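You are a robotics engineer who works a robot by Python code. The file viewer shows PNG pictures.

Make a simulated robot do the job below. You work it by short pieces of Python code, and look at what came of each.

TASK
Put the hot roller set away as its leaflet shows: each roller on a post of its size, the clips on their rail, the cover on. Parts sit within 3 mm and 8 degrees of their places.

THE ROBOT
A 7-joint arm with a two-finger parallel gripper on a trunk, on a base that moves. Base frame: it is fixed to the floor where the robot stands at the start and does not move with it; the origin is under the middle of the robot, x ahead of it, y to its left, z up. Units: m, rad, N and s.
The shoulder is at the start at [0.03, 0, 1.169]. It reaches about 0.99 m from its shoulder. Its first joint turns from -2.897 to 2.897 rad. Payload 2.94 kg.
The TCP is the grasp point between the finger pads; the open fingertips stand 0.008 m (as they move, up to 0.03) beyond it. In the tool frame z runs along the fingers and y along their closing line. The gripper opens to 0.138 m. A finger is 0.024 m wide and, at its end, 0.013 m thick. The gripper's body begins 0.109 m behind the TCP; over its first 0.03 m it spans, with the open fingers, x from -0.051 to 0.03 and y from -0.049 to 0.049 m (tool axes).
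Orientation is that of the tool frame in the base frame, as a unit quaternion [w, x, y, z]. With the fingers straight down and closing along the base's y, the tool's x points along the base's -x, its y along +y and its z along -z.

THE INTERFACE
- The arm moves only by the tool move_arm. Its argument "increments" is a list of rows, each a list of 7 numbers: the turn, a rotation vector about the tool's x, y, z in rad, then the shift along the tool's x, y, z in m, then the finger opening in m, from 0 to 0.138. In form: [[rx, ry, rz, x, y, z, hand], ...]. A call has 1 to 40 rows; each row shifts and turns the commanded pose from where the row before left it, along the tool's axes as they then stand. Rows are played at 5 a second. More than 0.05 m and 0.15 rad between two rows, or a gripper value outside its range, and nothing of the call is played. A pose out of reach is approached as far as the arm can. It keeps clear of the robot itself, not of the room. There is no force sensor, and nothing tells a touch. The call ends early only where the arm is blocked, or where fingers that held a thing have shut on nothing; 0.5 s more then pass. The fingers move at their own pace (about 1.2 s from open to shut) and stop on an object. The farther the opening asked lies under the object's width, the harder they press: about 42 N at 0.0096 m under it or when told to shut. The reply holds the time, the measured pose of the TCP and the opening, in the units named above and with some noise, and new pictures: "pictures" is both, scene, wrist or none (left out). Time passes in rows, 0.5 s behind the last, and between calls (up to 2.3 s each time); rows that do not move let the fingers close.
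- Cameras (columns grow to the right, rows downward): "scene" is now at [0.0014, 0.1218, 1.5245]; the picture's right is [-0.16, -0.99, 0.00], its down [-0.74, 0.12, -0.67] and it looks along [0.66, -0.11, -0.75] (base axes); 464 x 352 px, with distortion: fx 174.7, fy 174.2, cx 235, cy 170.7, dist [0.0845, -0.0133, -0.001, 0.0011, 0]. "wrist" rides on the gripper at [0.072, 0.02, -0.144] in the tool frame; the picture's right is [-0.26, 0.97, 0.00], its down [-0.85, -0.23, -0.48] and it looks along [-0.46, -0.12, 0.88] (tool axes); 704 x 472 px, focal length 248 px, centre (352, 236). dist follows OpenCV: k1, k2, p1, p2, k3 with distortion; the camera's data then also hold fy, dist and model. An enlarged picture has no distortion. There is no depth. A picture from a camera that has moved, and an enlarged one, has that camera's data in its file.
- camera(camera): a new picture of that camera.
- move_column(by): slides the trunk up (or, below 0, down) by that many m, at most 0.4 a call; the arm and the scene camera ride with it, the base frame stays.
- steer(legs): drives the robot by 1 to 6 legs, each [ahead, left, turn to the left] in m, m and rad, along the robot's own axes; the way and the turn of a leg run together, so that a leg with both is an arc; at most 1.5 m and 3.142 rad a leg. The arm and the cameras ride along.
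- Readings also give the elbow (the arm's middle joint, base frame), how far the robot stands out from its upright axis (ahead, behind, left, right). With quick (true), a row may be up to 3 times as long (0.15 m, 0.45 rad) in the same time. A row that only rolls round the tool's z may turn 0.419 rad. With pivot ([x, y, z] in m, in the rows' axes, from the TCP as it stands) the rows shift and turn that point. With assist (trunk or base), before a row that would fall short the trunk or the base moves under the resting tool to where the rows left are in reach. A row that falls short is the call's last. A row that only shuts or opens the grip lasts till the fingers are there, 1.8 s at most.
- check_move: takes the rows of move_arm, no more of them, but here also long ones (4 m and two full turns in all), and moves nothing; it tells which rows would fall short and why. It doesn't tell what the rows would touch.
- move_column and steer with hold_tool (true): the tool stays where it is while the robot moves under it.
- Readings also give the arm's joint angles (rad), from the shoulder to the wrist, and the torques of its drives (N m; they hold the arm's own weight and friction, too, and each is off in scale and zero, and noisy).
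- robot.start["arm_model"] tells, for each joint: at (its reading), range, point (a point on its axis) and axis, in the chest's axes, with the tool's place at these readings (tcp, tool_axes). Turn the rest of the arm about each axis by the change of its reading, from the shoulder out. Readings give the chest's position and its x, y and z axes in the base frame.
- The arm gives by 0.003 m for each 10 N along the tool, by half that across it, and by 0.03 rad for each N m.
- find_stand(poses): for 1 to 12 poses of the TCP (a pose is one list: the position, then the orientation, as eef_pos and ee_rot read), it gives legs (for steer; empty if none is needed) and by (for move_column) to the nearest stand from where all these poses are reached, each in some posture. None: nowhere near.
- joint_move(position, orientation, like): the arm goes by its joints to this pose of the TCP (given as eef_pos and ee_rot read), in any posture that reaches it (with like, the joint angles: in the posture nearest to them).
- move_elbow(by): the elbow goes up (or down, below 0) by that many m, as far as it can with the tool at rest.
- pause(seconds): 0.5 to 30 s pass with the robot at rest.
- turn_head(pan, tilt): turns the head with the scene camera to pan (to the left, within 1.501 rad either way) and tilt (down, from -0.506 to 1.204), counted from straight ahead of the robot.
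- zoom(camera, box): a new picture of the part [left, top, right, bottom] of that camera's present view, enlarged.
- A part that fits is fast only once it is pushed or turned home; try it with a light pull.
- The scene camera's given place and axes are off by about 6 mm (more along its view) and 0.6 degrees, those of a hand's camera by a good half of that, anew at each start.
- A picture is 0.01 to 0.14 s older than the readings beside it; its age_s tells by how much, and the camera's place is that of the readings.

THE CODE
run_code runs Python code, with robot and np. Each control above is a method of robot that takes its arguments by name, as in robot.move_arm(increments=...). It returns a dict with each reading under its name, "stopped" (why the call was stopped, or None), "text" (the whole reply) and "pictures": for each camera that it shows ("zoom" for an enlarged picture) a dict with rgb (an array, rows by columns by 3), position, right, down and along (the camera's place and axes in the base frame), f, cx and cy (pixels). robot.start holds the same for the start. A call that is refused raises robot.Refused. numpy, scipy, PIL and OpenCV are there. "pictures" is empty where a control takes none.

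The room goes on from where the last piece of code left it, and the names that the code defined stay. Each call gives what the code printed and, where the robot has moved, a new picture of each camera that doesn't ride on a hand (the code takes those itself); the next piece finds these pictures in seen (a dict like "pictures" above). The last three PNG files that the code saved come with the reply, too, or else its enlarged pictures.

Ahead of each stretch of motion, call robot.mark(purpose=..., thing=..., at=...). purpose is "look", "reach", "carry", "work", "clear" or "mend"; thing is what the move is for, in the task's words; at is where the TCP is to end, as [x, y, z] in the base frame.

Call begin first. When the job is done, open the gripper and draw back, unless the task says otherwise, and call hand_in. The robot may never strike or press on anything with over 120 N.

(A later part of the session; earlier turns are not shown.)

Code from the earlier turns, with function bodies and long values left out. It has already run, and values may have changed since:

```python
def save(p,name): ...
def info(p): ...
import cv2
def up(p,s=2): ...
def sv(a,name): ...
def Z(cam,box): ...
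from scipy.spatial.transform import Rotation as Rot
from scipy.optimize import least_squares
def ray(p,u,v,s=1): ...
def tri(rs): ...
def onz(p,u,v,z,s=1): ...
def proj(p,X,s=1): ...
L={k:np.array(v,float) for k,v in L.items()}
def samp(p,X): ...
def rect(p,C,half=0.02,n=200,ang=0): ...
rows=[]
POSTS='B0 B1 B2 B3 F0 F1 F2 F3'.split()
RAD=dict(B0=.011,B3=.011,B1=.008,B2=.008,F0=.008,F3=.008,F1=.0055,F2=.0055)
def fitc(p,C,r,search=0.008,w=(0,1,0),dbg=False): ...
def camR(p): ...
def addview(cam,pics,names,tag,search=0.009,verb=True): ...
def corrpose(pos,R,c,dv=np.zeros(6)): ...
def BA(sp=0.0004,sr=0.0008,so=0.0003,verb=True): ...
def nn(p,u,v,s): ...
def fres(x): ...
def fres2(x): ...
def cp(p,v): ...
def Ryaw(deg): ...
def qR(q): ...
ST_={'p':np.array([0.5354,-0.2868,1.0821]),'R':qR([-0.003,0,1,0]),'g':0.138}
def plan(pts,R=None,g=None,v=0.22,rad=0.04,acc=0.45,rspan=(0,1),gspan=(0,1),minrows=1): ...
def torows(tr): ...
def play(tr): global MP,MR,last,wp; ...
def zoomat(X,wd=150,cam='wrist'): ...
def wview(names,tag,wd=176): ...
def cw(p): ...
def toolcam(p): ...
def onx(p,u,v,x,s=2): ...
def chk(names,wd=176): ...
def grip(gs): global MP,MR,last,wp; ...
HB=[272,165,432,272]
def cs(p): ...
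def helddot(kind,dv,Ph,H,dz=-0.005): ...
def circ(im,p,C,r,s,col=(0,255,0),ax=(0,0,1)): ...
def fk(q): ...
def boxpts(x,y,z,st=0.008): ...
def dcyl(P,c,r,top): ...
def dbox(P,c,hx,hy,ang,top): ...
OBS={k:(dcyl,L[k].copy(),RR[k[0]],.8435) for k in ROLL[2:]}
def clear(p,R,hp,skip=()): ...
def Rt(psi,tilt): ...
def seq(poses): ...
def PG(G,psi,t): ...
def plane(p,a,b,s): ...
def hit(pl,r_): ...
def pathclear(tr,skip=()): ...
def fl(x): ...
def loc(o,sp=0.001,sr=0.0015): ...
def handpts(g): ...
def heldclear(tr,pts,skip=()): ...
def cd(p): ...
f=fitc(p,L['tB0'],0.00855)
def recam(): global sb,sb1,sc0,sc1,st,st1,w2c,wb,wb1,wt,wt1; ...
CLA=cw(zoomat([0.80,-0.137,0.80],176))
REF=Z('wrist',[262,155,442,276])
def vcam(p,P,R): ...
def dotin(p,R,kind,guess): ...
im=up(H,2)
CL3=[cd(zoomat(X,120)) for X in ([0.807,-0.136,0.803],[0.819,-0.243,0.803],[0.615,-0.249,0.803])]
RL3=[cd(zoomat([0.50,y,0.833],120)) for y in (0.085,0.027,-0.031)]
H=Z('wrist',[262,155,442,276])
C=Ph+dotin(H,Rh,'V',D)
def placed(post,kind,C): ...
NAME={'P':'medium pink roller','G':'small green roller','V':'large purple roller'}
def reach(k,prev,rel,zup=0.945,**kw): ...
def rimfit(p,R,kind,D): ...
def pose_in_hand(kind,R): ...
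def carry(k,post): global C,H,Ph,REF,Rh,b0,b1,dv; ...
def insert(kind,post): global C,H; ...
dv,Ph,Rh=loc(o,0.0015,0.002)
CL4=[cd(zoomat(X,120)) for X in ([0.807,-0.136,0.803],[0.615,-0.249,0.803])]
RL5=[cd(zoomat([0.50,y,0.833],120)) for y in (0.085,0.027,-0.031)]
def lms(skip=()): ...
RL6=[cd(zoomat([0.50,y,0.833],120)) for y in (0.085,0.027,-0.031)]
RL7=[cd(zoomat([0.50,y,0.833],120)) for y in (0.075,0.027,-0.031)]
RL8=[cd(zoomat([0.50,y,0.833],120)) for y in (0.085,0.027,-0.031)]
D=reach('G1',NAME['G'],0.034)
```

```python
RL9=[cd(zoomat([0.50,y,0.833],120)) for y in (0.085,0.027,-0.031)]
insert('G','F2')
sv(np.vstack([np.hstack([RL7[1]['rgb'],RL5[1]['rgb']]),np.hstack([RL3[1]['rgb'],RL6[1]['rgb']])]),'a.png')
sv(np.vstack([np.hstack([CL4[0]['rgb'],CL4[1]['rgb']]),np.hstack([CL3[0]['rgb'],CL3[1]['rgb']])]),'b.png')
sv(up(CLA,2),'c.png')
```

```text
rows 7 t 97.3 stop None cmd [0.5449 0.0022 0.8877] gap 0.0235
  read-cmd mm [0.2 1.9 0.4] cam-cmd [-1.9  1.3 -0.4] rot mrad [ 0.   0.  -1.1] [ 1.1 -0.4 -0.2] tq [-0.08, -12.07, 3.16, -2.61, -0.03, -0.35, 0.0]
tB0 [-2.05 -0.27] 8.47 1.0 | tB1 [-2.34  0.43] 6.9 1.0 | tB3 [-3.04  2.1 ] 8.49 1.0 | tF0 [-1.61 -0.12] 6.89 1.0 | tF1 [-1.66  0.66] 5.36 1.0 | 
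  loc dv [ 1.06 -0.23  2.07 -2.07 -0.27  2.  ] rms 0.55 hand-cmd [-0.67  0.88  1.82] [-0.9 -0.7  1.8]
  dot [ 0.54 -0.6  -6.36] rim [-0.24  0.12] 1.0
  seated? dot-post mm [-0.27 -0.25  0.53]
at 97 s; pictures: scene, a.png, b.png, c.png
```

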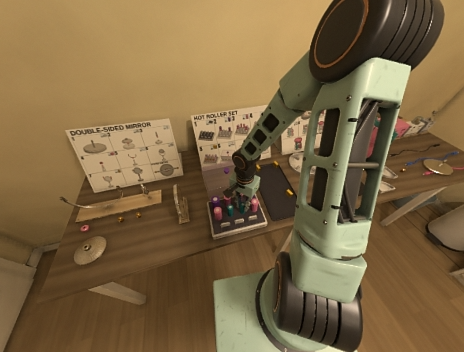

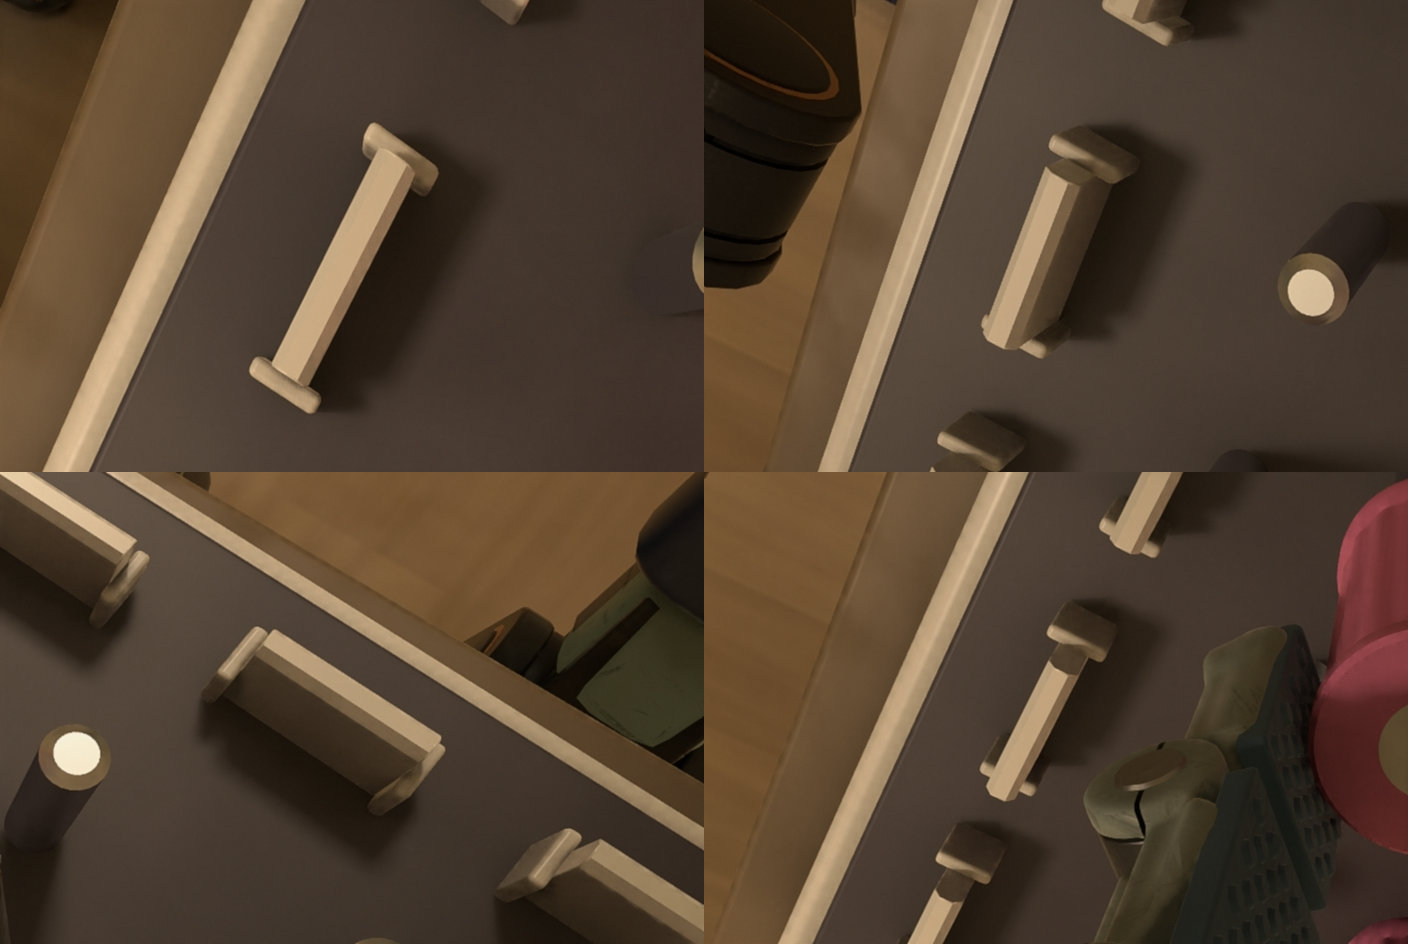

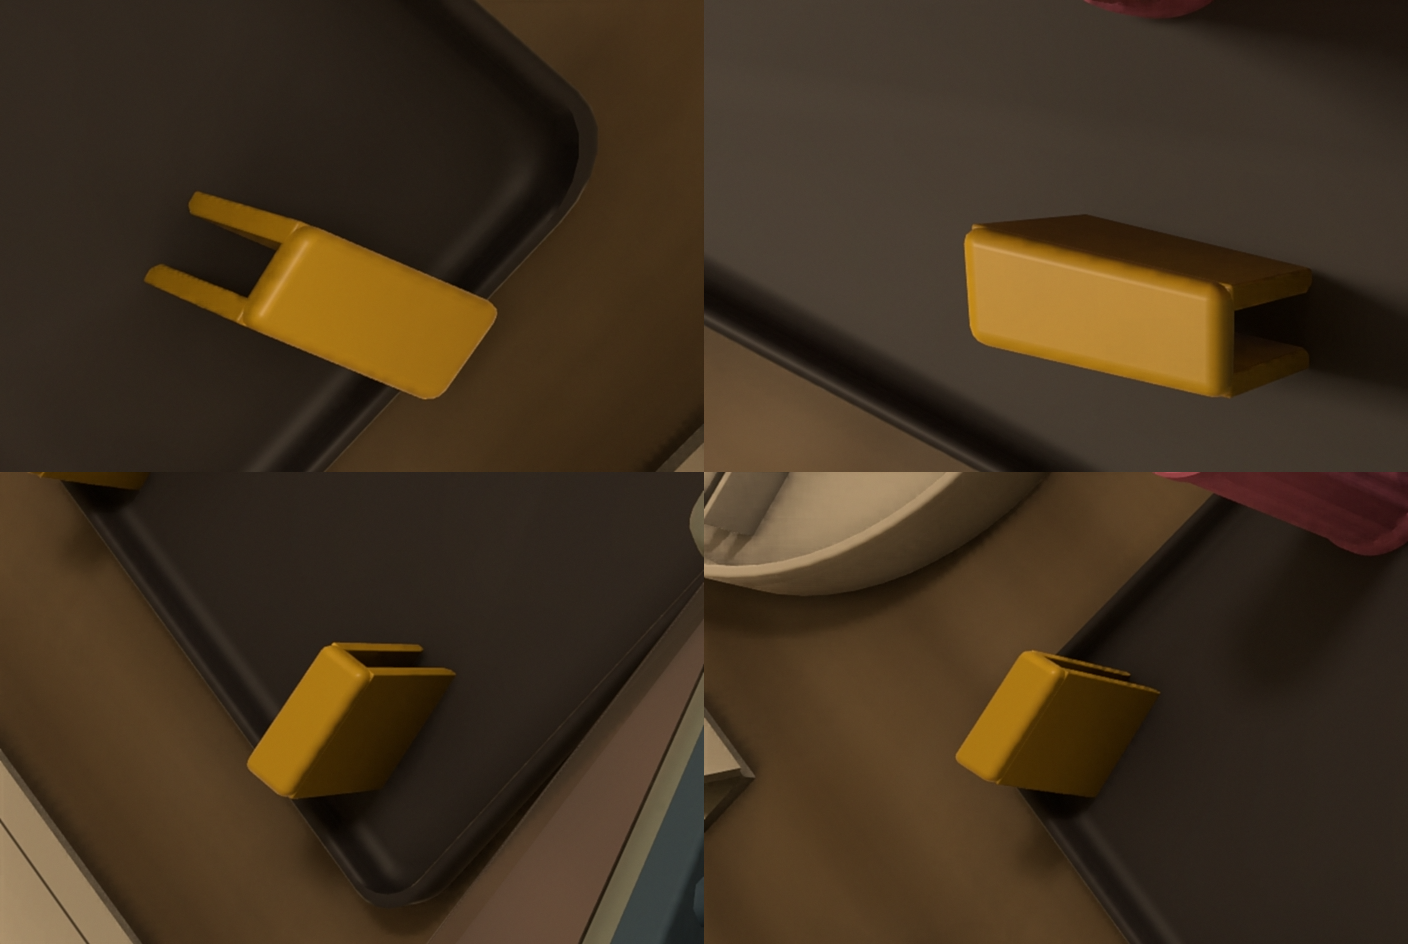

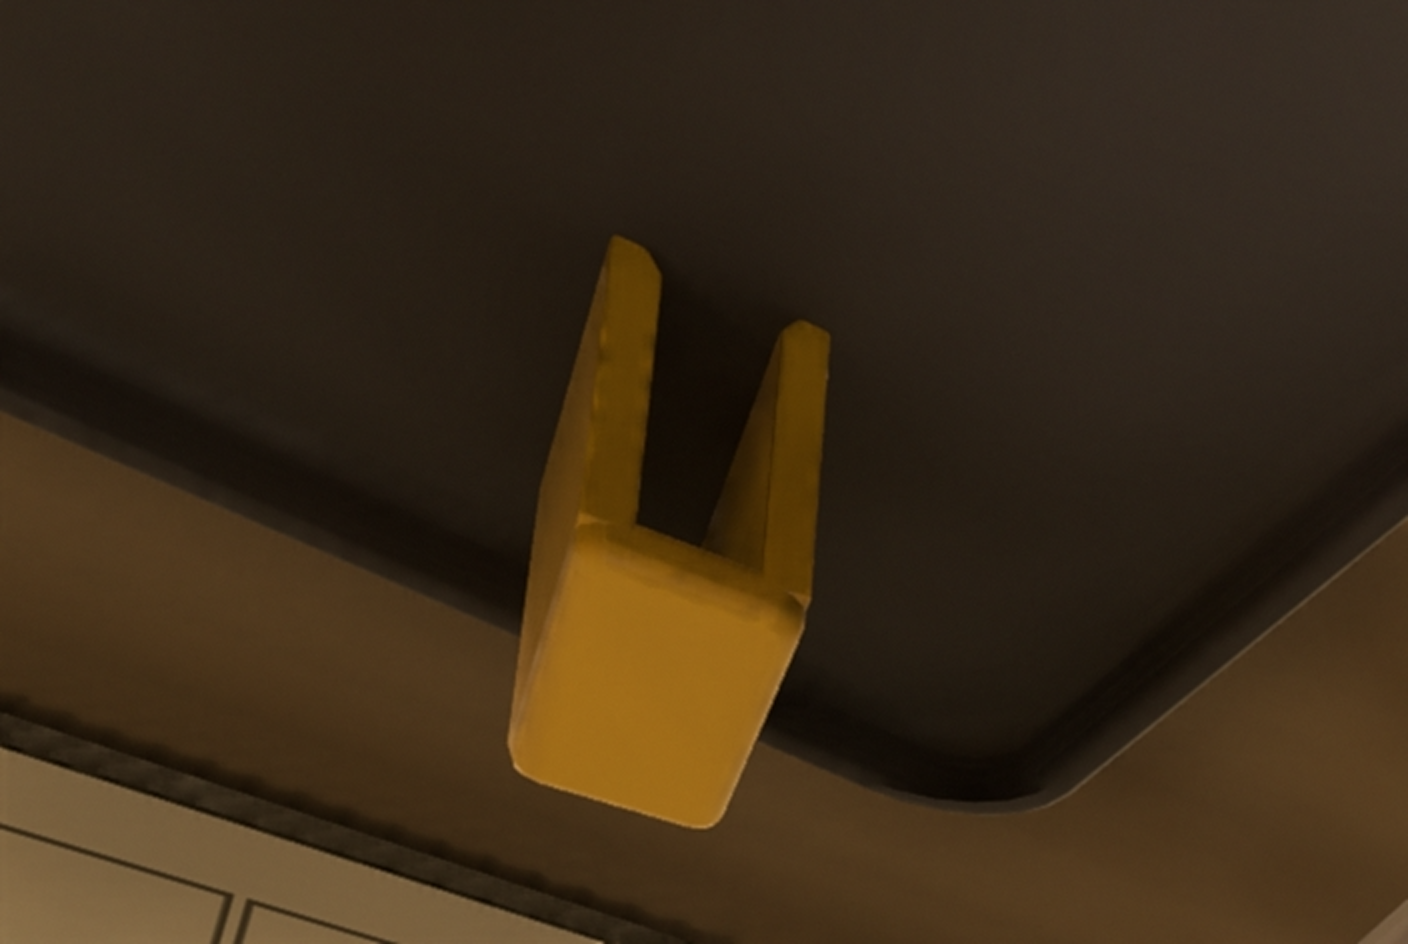

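```python
def clippts(Lc,W,Hc,r=0.0015):
    P=[[sx*Lc/2,sy*W/2,z] for sx in (1,-1) for sy in (1,-1) for z in (-Hc,-r)]
    for sx in (1,-1):
        for sy in (1,-1):
            for az in np.linspace(0,np.pi/2,4):
                for el in np.linspace(0,np.pi/2,5):P.append([sx*(Lc/2-r+r*np.cos(el)*np.cos(az)),sy*(W/2-r+r*np.cos(el)*np.sin(az)),-r+r*np.sin(el)])
    return np.array(P)
TH=np.linspace(0,2*np.pi,90,endpoint=False);UU=np.stack([np.cos(TH),np.sin(TH)])
def clipmask(p,X):
    im=up(p,2).astype(float);m=((im[...,0]-1.9*im[...,2])>30)&(im[...,2]<0.30*im[...,0])
    m=cv2.morphologyEx(m.astype(np.uint8),cv2.MORPH_OPEN,np.ones((3,3),np.uint8))
    n,lab=cv2.connectedComponents(m);u,v=proj(p,X,2);k=lab[int(v),int(u)];assert k>0
    return (np.argwhere(lab==k)[:,::-1]+0.5)/2
def clipw(x,dim):return Rot.from_euler('z',x[3]).apply(clippts(*dim))+x[:3]
CG={'cA':[0.806,-0.136,0.813,0.24],'cB':[0.818,-0.242,0.813,0.24],'cC':[0.615,-0.249,0.813,0.24]}
CO=[('cA',CL3[0]),('cB',CL3[1]),('cC',CL3[2]),('cA',CL4[0]),('cC',CL4[1])]
CS=[(clipmask(p,CG[k][:3])@UU).max(0) for k,p in CO]
def cres(x):
    o=[]
    for (k,p),s_ in zip(CO,CS):
        i='ABC'.index(k[1]);o.append((proj(p,clipw(np.r_[x[4+3*i:6+3*i],x[3],x[6+3*i]],x[:3]))@UU).max(0)-s_)
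    return np.concatenate(o)
f=least_squares(cres,np.r_[.03,.012,.03,.813,[CG[k][j] for k in CG for j in (0,1,3)]],x_scale=1e-3,loss='soft_l1')
f=least_squares(cres,f.x,x_scale=1e-3,loss='cauchy',f_scale=0.7)
print(f.x[:4]*1e3,np.median(abs(f.fun).reshape(5,-1),1));CDIM=f.x[:3]
for i,k in enumerate(CG):CG[k]=np.r_[f.x[4+3*i:6+3*i],f.x[3],f.x[6+3*i]];print(k,CG[k],np.degrees(CG[k][3]))
for a,b,c in [((389,150),(441,738-472),(1049-704,170)),((407,164),(431,757-472),(1066-704,184)),((297,384),(263,646-472),(1004-704,349)),((277,371),(275,630-472),(987-704,338))]:print(*tri([ray(RL7[1],*a),ray(RL3[1],*b),ray(RL5[1],*c)]))
BY=np.arctan2(*( (L['B3']+L['F3']-L['B0']-L['F0'])[:2]*[1,-1]));print(np.degrees(BY))
ex=np.array([np.cos(BY),np.sin(BY),0]);ey=np.array([-np.sin(BY),np.cos(BY),0]);FC=np.mean([L[k] for k in POSTS[4:]],0)
RC0=FC-0.043*ex;RC0[2]=0.8445
rows=[np.hstack([rect(RL[i],RC0+(1-i)*0.058*ey,0.023,460,BY)[130:330] for i in range(3)]) for RL in (RL3,RL5,RL7,RL8,RL9)]
im=np.vstack(rows).copy()
for j in range(5):cv2.line(im,(0,100+200*j),(1380,100+200*j),(0,255,0),1)
for i in range(3):cv2.line(im,(230+460*i,0),(230+460*i,1000),(0,255,0),1)
sv(im,'a.png');print(RC0)
```

```text
Traceback (most recent call last):
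  File "code49", line 17, in <module>
    CS=[(clipmask(p,CG[k][:3])@UU).max(0) for k,p in CO]
         ~~~~~~~~^^^^^^^^^^^^^
  File "code49", line 12, in clipmask
    n,lab=cv2.connectedComponents(m);u,v=proj(p,X,2);k=lab[int(v),int(u)];assert k>0
                                                                                 ^^^
AssertionError
at 97 s; pictures: none, as the robot has not moved
```

```python
def clipmask(p,X):
    im=cv2.GaussianBlur(up(p,2),(0,0),1).astype(float);m=((im[...,0]-2.7*im[...,2])>18)|((im[...,0]-1.9*im[...,2]>55))
    m=cv2.morphologyEx(m.astype(np.uint8),cv2.MORPH_OPEN,np.ones((3,3),np.uint8))
    n,lab=cv2.connectedComponents(m);u,v=proj(p,X,2);k=lab[int(v),int(u)];assert k>0,im[int(v),int(u)]
    global MASK;MASK=lab==k
    return (np.argwhere(MASK)[:,::-1]+0.5)/2
CS=[];MS=[]
for k,p in CO:CS.append((clipmask(p,CG[k][:3])@UU).max(0));MS.append(MASK[::4,::4]*np.uint8(255))
sv(np.hstack(MS),'b.png')
def cres(x):
    o=[]
    for (k,p),s_ in zip(CO,CS):
        i='ABC'.index(k[1]);o.append((proj(p,clipw(np.r_[x[4+3*i:6+3*i],x[3],x[6+3*i]],x[:3]))@UU).max(0)-s_)
    return np.concatenate(o)
f=least_squares(cres,np.r_[.03,.012,.03,.813,[CG[k][j] for k in CG for j in (0,1,3)]],x_scale=1e-3,loss='soft_l1')
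f=least_squares(cres,f.x,x_scale=1e-3,loss='cauchy',f_scale=0.7)
print(f.x[:4]*1e3,np.median(abs(f.fun).reshape(5,-1),1));CDIM=f.x[:3]
for i,k in enumerate(CG):CG[k]=np.r_[f.x[4+3*i:6+3*i],f.x[3],f.x[6+3*i]];print(k,CG[k],np.degrees(CG[k][3]))
for a,b,c in [((389,150),(441,738-472),(1049-704,170)),((407,164),(431,757-472),(1066-704,184)),((297,384),(263,646-472),(1004-704,349)),((277,371),(275,630-472),(987-704,338))]:print(*tri([ray(RL7[1],*a),ray(RL3[1],*b),ray(RL5[1],*c)]))
BY=np.arctan2(*( (L['B3']+L['F3']-L['B0']-L['F0'])[:2]*[1,-1]));print(np.degrees(BY))
ex=np.array([np.cos(BY),np.sin(BY),0]);ey=np.array([-np.sin(BY),np.cos(BY),0]);FC=np.mean([L[k] for k in POSTS[4:]],0)
RC0=FC-0.043*ex;RC0[2]=0.8445
rows=[np.hstack([rect(RL[i],RC0+(1-i)*0.058*ey,0.023,460,BY)[130:330] for i in range(3)]) for RL in (RL3,RL5,RL7,RL8,RL9)]
im=np.vstack(rows).copy()
for j in range(5):cv2.line(im,(0,100+200*j),(1380,100+200*j),(0,255,0),1)
for i in range(3):cv2.line(im,(230+460*i,0),(230+460*i,1000),(0,255,0),1)
sv(im,'a.png');print(RC0)
```

```text
[ 29.5036  12.7251  29.6453 813.8678] [0.5877 0.281  0.881  0.6255 0.639 ]
cA [ 0.8106 -0.137   0.8139  0.2791] 15.990479621078578
cB [ 0.8239 -0.244   0.8139  0.3572] 20.46621613592586
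cC [ 0.6218 -0.2487  0.8139  0.412 ] 23.607272605185862
[0.494  0.0407 0.8428] [0.0003, 0.0003, 0.0002]
[0.4974 0.041  0.8434] [0.0003, 0.0006, 0.0005]
[0.5007 0.0093 0.8431] [0.0001, 0.0003, 0.0002]
[0.4972 0.0089 0.8427] [0.0001, 0.0001, 0.0001]
5.784144587123107
[0.4995 0.0252 0.8445]
at 97 s; pictures: b.png, a.png
```

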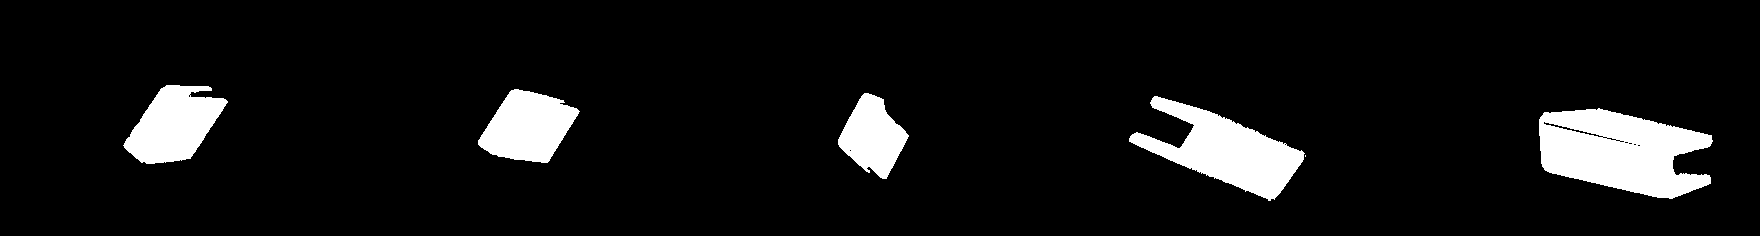

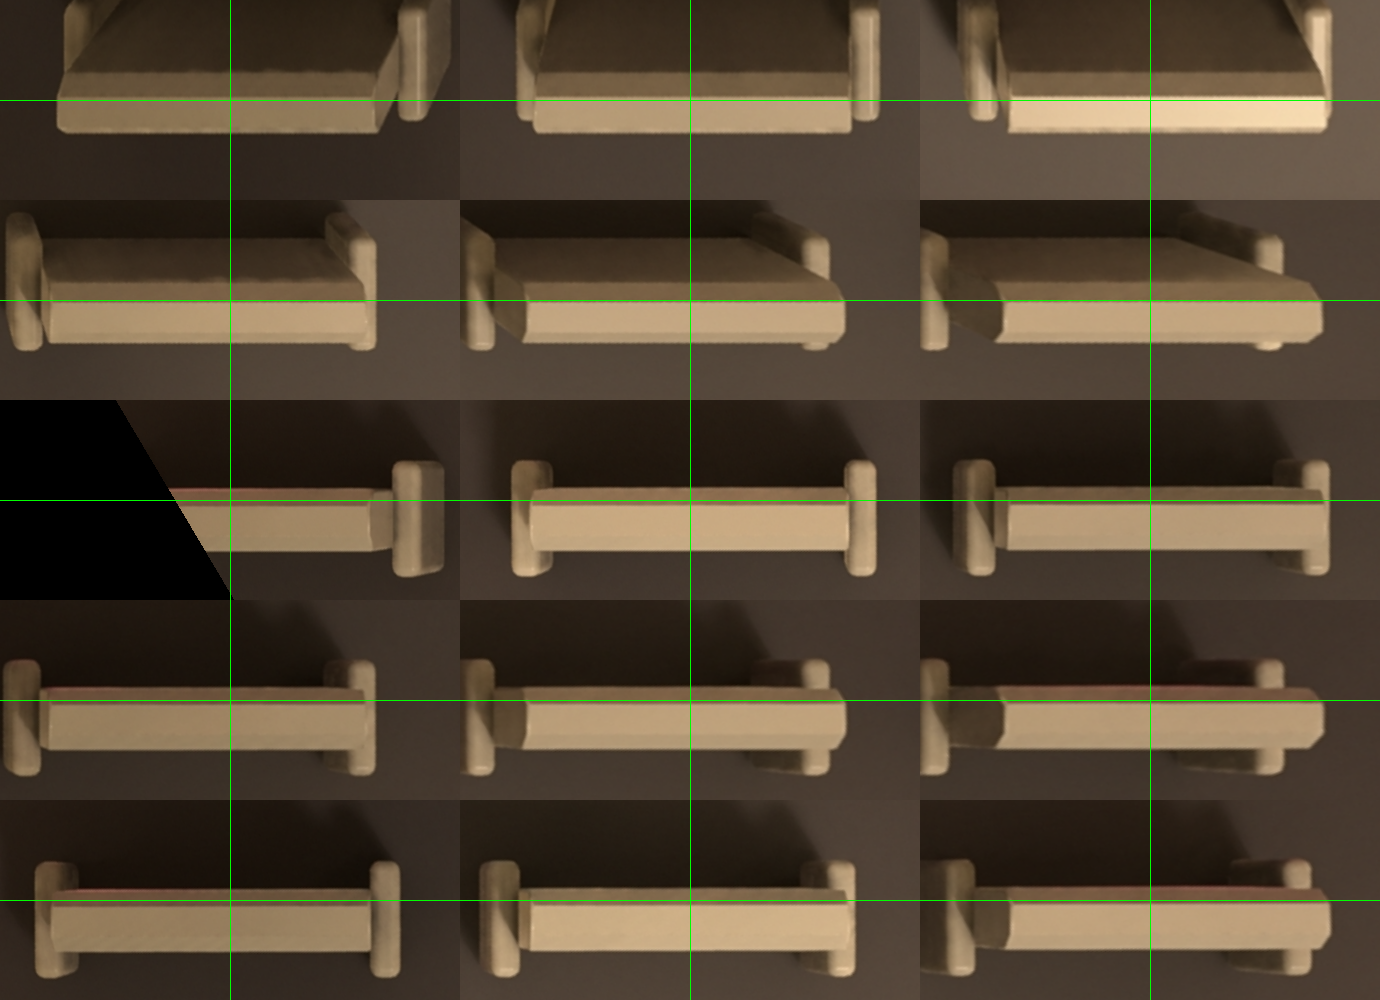

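```python
RC=[np.r_[(FC-0.0451*ex+(1-i)*0.05985*ey)[:2],0.843] for i in range(3)];print(RC)
CDIM=np.array([0.0298,0.0127,0.0299])
for k in CG:OBS[k]=(dbox,CG[k][:2].copy(),.015,.0064,np.degrees(CG[k][3]),.814)
OBS['leaf']=(dbox,np.array([1.01,-.03]),.1,.22,6,1.05);OBS['leaf0']=(dbox,np.array([.975,-.03]),.1,.22,6,0.87)
for i in range(3):OBS['R%d'%i]=(dbox,RC[i][:2],.006,.0192,np.degrees(BY),.833)
RB=Ryaw(np.degrees(BY));CDZ=0.0178
def clipfit(p,R,yaw,z=-CDZ,show=None):
    q=vcam(p,np.zeros(3),R);pts=clipmask(q,[0,0,z]);s_=(pts@UU).max(0)
    fun=lambda x:(proj(q,clipw(np.r_[x[0],x[1],z,x[2]],CDIM))@UU).max(0)-s_
    f=least_squares(fun,[0,0,yaw],x_scale=1e-3,loss='soft_l1');f=least_squares(fun,f.x,x_scale=1e-3,loss='cauchy',f_scale=0.8)
    print('  clip xy mm',(f.x[:2]*1e3).round(2),'tool',(R.inv().apply(np.r_[f.x[:2],z])*1e3).round(2),'dyaw',np.degrees(f.x[2]-yaw).round(2),'res',np.percentile(abs(f.fun),[50,90]).round(1))
    im=up(p,2);hull=cv2.convexHull((proj(q,clipw(np.r_[f.x[:2],z,f.x[2]],CDIM),2)).astype(np.int32));cv2.polylines(im,[hull],True,(0,255,0),1)
    if show:sv(im,show)
    return f.x,im
def reachclip(k,prev,rel,zup=0.942):
    robot.mark(purpose='clear',thing=prev,at=fl(np.r_[ST_['p'][:2],zup]))
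    if rel:grip([rel])
    a=ST_['p'].copy();t=CG[k][:3]+[0,0,CDZ];R=Ryaw(np.degrees(CG[k][3])-90)
    tr=plan([np.r_[a[:2],zup],np.r_[t[:2],zup-0.02],t],R=R,g=0.044,v=[0.13,0.22,0.08],rad=[0.025,0.045],gspan=(0.3,0.6),rspan=(0.17,0.85))
    c=pathclear(tr);print('clear',c);assert c[0]>0.003
    assert robot.check_move(increments=torows(tr))['text'].startswith('every')
    robot.mark(purpose='reach',thing='clip',at=fl(t))
    play(tr)
    return clipfit(Z('wrist',HB),MR,CG[k][3],show='b.png')[0]
ST_['p']=ST_['p']+[0,0.0004,0.0003]
x=reachclip('cC',NAME['G'],0.034);sv(up(wp,2),'a.png')
```

```text
[array([0.4913, 0.0845, 0.843 ]), array([0.4974, 0.025 , 0.843 ]), array([ 0.5034, -0.0346,  0.843 ])]
t 97.8 stop None gap 0.0338 read-cmd [-0.8  0.3 -0.4] cam-cmd [-1.4 -1.  -1.1] [ 0.1 -1.9  0.9] [-0.33, -12.27, 3.86, -2.71, 0.09, -0.2, -0.03]
clear (0.0048, 'F2')
rows 14 t 101.1 stop None cmd [ 0.6218 -0.2487  0.8317] gap 0.0445
  read-cmd mm [-0.3 -0.7 -1. ] cam-cmd [-0.2 -0.8 -0.8] rot mrad [ 1.7 -1.1  3.8] [ 0.7 -0.7  2.3] tq [0.14, -17.1, 4.05, -3.05, 0.03, -0.4, -0.1]
  clip xy mm [-0.07  0.52] tool [ 0.5   0.14 17.8 ] dyaw -1.08 res [0.8 4.2]
at 101 s; pictures: scene, b.png, a.png
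```

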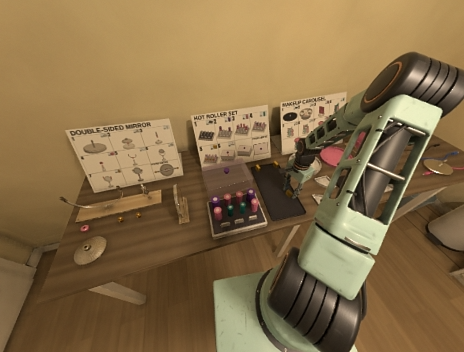

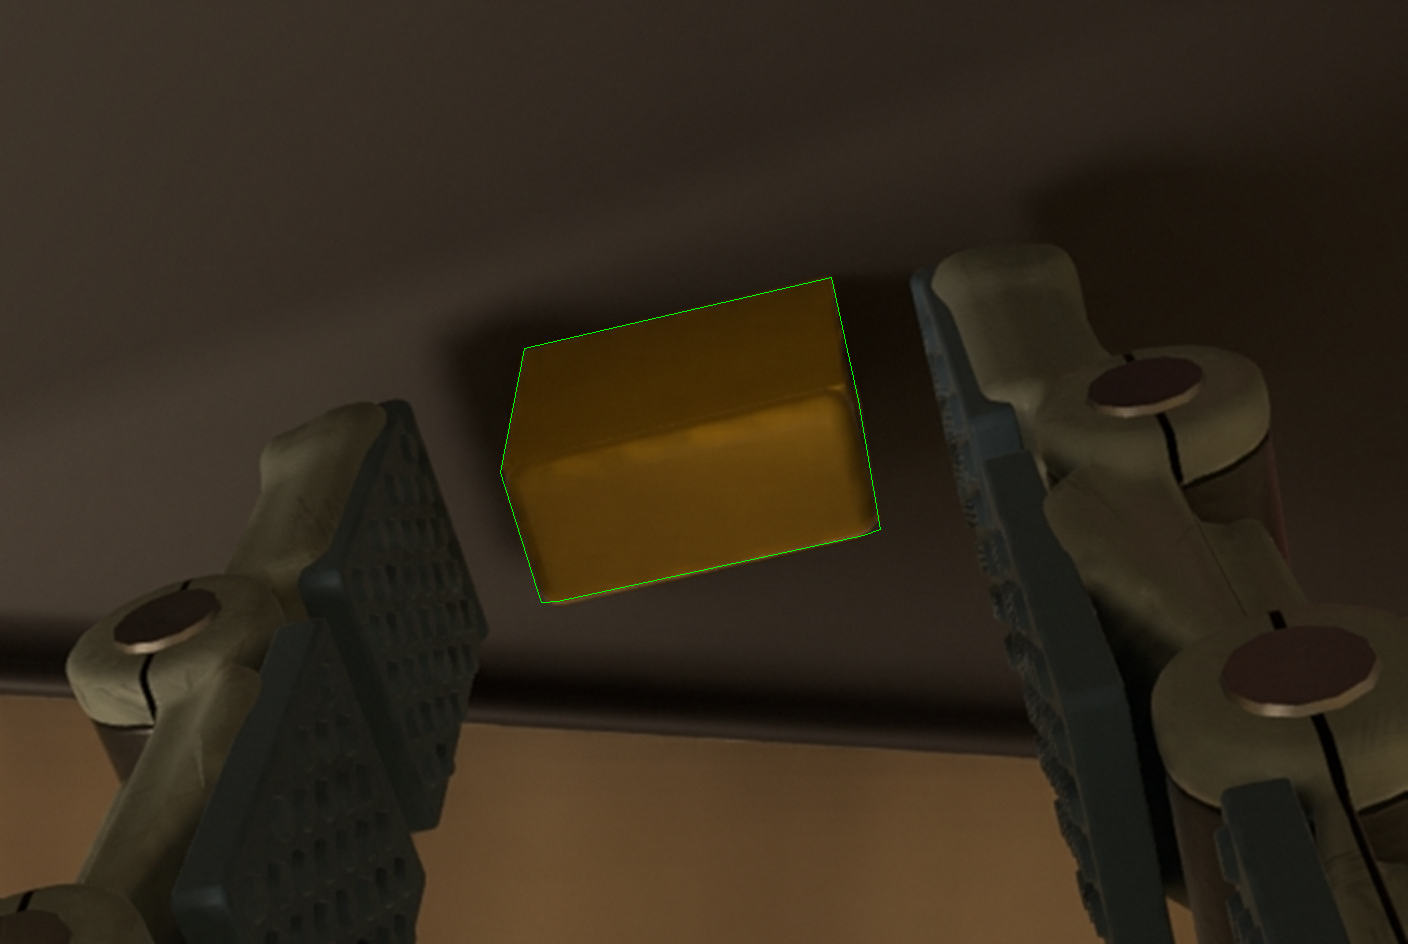

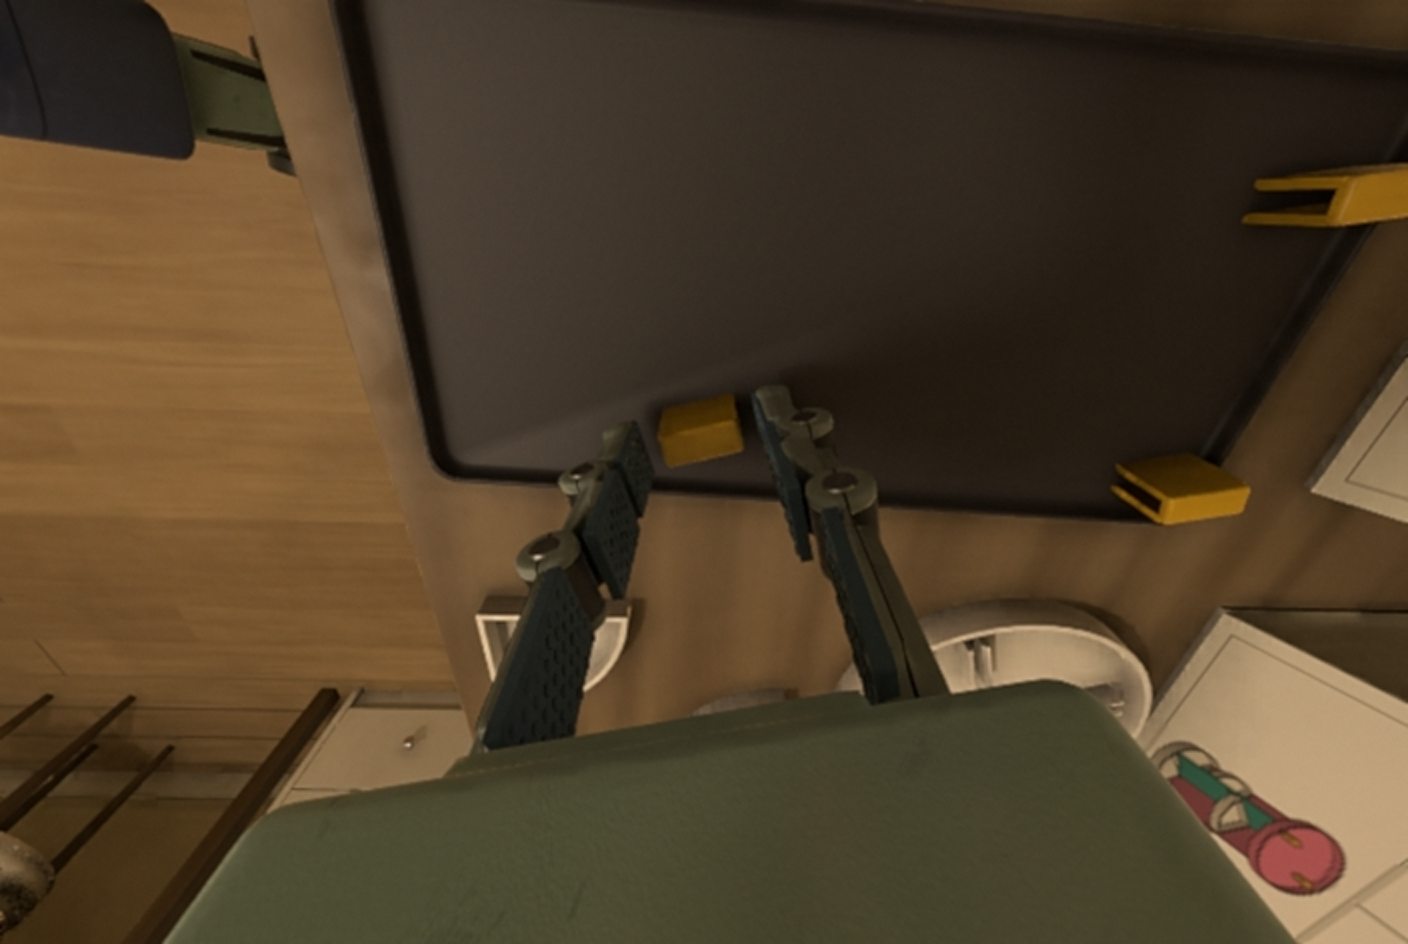

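```python
for k in POSTS:L['t'+k][2]=0.8820
def railwire(im,p,i,s=2,col=(0,255,255)):
    def line(P):cv2.polylines(im,[proj(p,np.array([RC[i]+ex*a+ey*b+[0,0,c] for a,b,c in P]),s).astype(np.int32)],True,col,1)
    line([(-.0017,-.016,0),(.0017,-.016,0),(.0017,.016,0),(-.0017,.016,0)])
    for sg in (1,-1):
        line([(-.0059,sg*.0162,-.011),(-.0059,sg*.0192,-.011),(-.0059,sg*.0192,-.024),(-.0059,sg*.0162,-.024)])
        line([(-.0059,sg*.0162,-.011),(-.0059,sg*.0192,-.011),(.0059,sg*.0192,-.011),(.0059,sg*.0162,-.011)])
def lookclip(i):
    global dv,Ph,Rh,H,cx_
    o=chk(lms());o={n:f for n,f in o.items() if f['inl']>0.7 and abs(f['r']-RAD[n])<0.0003};dv,Ph,Rh=loc(o,0.0015,0.002)
    H=Z('wrist',HB);cx_,im=clipfit(H,Rh,BY+np.pi/2);railwire(im,cd(H),i);sv(im,'b.png')
    e=RC[i]-Ph-np.r_[cx_[:2],-CDZ];print('  rail-clip mm across %.2f along %.2f, clip top z %.4f'%(e@ex*1e3,e@ey*1e3,Ph[2]-CDZ))
    W=cd(Z('wrist',[200,110,500,311]));im=up(W,2)
    for j in range(3):railwire(im,W,j)
    sv(im,'a.png');return e
def carryclip(k,i):
    global REF
    grip([0.034,0.0305,0.027]);assert 0.028<last['finger_gap']<0.0315
    REF=Z('wrist',HB);x,_=clipfit(REF,MR,CG[k][3]);OBS.pop(k)
    ct=MR.inv().apply(np.r_[x[:2],-CDZ]);dy=x[2]-CG[k][3];assert abs(dy)<0.06
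    R=Ryaw(np.degrees(BY-dy));t=np.r_[RC[i][:2],0.8495]-R.apply(ct);a=ST_['p'].copy()
    robot.mark(purpose='carry',thing='clip',at=fl(t))
    tr=plan([np.r_[a[:2],0.935],np.r_[t[:2],0.957],t+[0,0,0.031]],R=R,v=[0.15,0.22,0.08],rad=[0.05,0.028],rspan=(0.1,0.8))
    rp=ct+boxpts((-.0064,.0064),(-.015,.015),(0,.03))
    c=heldclear(tr,rp);c2=pathclear(tr);print('clear',c,c2);assert c[0]>0.007 and c2[0]>0.007
    assert robot.check_move(increments=torows(tr))['text'].startswith('every')
    play(tr);return lookclip(i)
e=carryclip('cC',0);print(last['joint angles']);sv(np.hstack([REF['rgb'],H['rgb']]),'c.png')
```

```text
t 102.2 stop None gap 0.0301 read-cmd [-0.5 -0.7 -1.1] cam-cmd [-0.3 -0.8 -0.9] [ 0.6 -0.6  2.2] [0.59, -17.44, 4.5, -2.98, 0.07, -0.26, -0.07]
  clip xy mm [-0.    0.13] tool [ 0.11  0.03 17.8 ] dyaw -0.54 res [1.1 5.7]
clear (0.0164, 'F3') (0.0177, 'F0')
rows 17 t 106.1 stop None cmd [0.4915 0.0845 0.8983] gap 0.0301
  read-cmd mm [-0.7 -0.7  0.1] cam-cmd [-0.9 -0.1 -0.5] rot mrad [ 2.1 -1.9 -0.3] [ 2.9 -2.2  0.5] tq [-0.23, -10.35, 4.14, -1.55, 0.04, -0.37, -0.04]
tB0 [-1.04  0.42] 8.57 1.0 | tB1 [-1.22  0.79] 6.97 1.0 | tB3 [-1.72  1.72] 8.58 1.0 | tF2 [-1.25  1.12] 5.42 1.0 | tF3 [-0.68  1.49] 6.96 1.0 | 
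  loc dv [-0.04 -0.16  0.83 -1.8  -0.92 -0.46] rms 1.05 hand-cmd [-0.83 -0.61  0.45] [ 1.1 -3.1  0.1]
  clip xy mm [ 0.19 -0.25] tool [-0.1  -0.28 17.8 ] dyaw 0.45 res [2.  5.2]
  rail-clip mm across 0.61 along 0.82, clip top z 0.8810
[0.293, 0.499, 0.728, 2.421, -0.801, 0.459, 1.005]
at 106 s; pictures: scene, b.png, a.png, c.png
```

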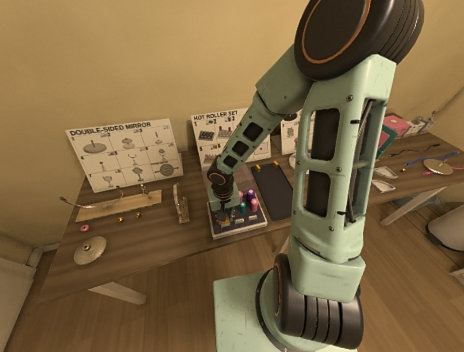

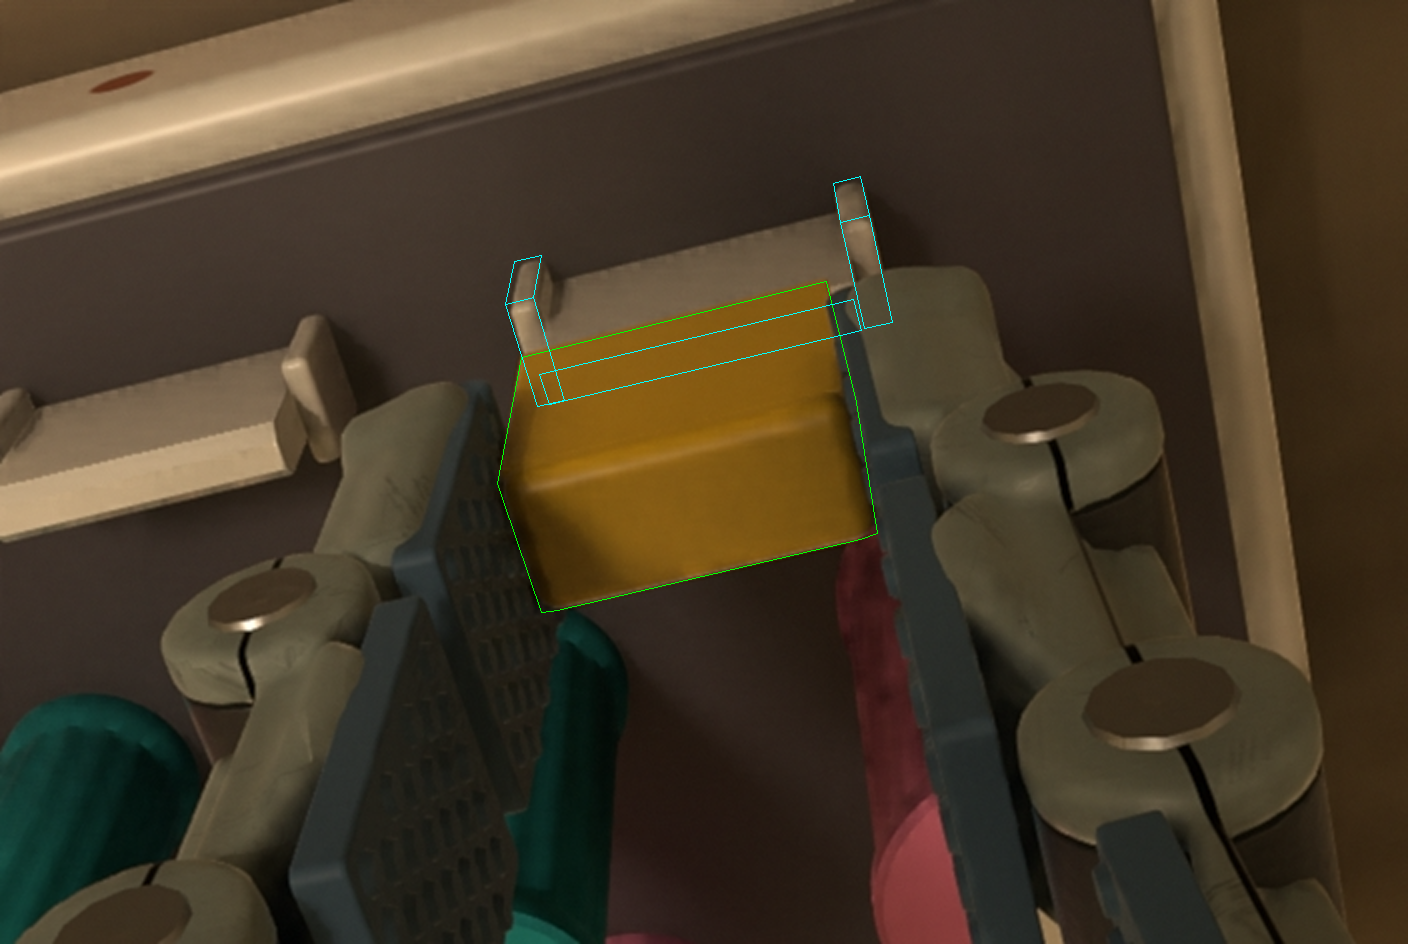

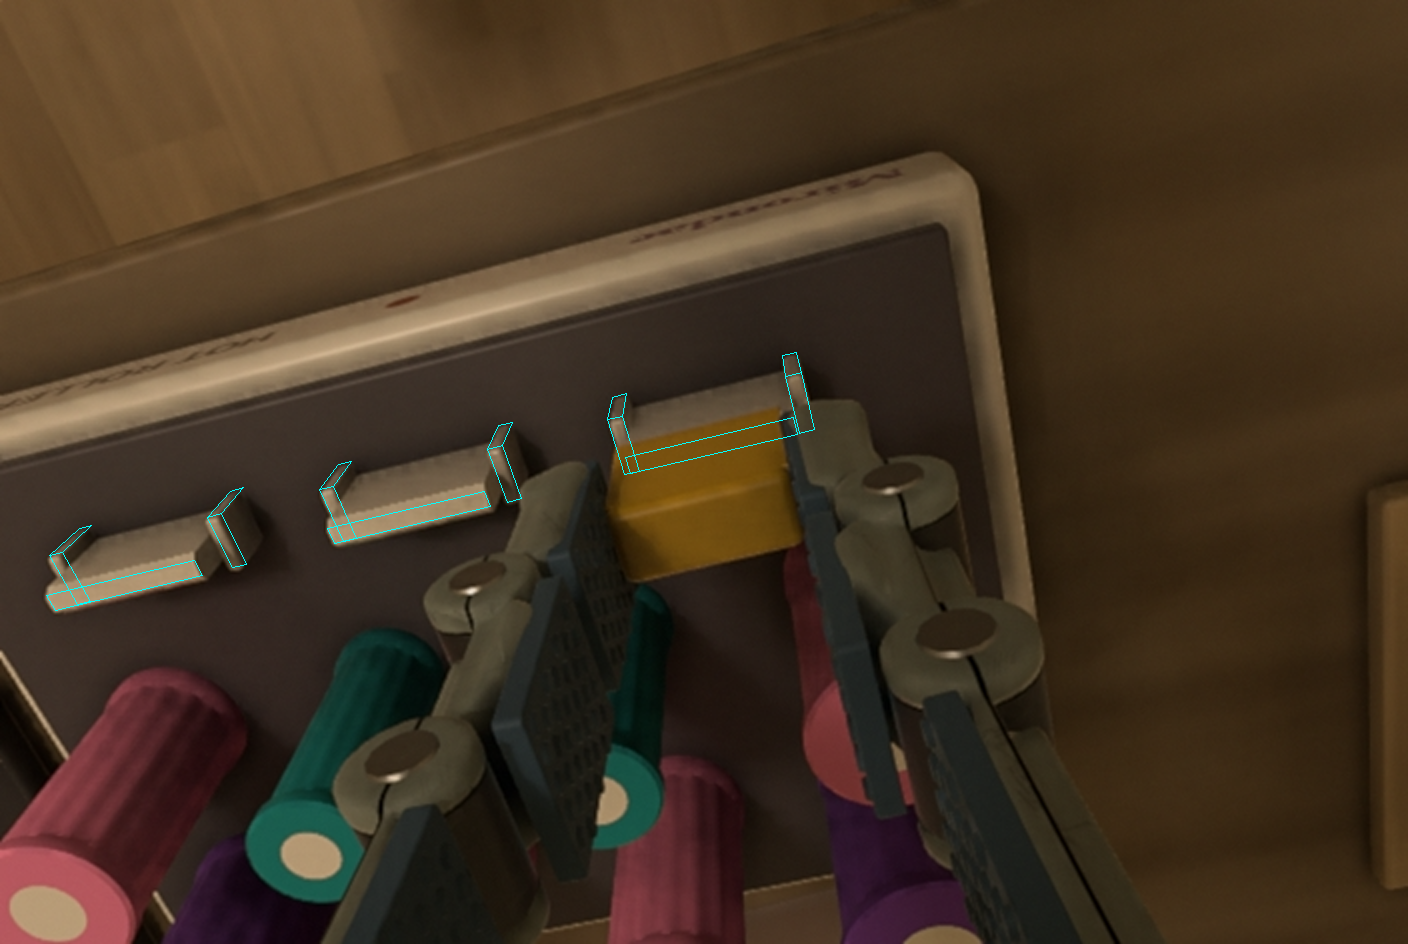

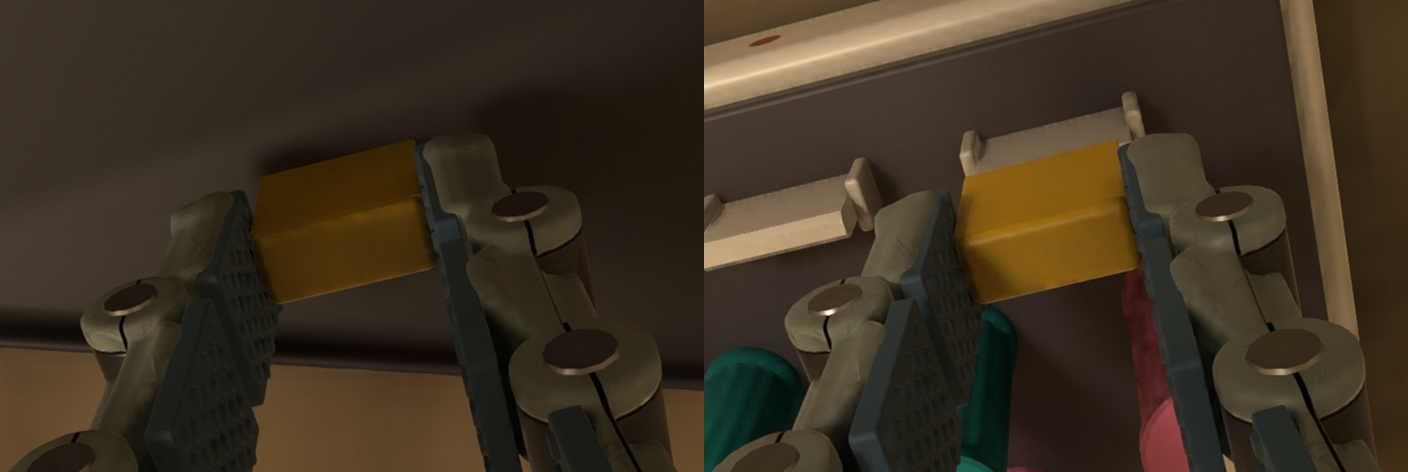

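```python
def seatclip(i,ac,al,z):
    a=ST_['p']+ac*1e-3*ex+al*1e-3*ey
    play(plan([a-[0,0,0.004],np.r_[a[:2],z]],v=[0.02,0.035],rad=0.002));e=lookclip(i);sv(np.hstack([REF['rgb'],H['rgb']]),'c.png');return e
e=seatclip(0,0.8,0.7,0.8665)
```

```text
rows 6 t 107.6 stop None cmd [0.4922 0.0853 0.8665] gap 0.0301
  read-cmd mm [ 0.4 -1.4  6.4] cam-cmd [-1.6 -0.5  6.4] rot mrad [ 6.4 -7.7  1.7] [ 6.4 -7.   1.5] tq [0.3, -5.24, 2.65, 0.89, 0.22, -0.5, -0.06]
tB0 [-2.16  0.06] 8.54 1.0 | tB1 [-2.4   0.55] 6.95 1.0 | tB3 [-2.97  1.71] 8.55 1.0 | tF0 [-1.96  0.11] 6.92 0.58 | tF1 [-1.97  0.73] 5.4 0.76 | tF2 [-2.33  1.02] 5.41 1.0 | tF3 [-1.8   1.51] 6.94 1.0 | 
  loc dv [ 0.71 -0.16  1.   -1.23 -0.94  0.45] rms 1.01 hand-cmd [-0.79 -0.76  7.44] [ 5.2 -7.9  2. ]
  clip xy mm [ 0.   -0.17] tool [ 0.17 -0.25 17.8 ] dyaw 0.55 res [1.4 4.6]
  rail-clip mm across -0.04 along 0.18, clip top z 0.8561
at 108 s; pictures: scene, b.png, a.png, c.png
```

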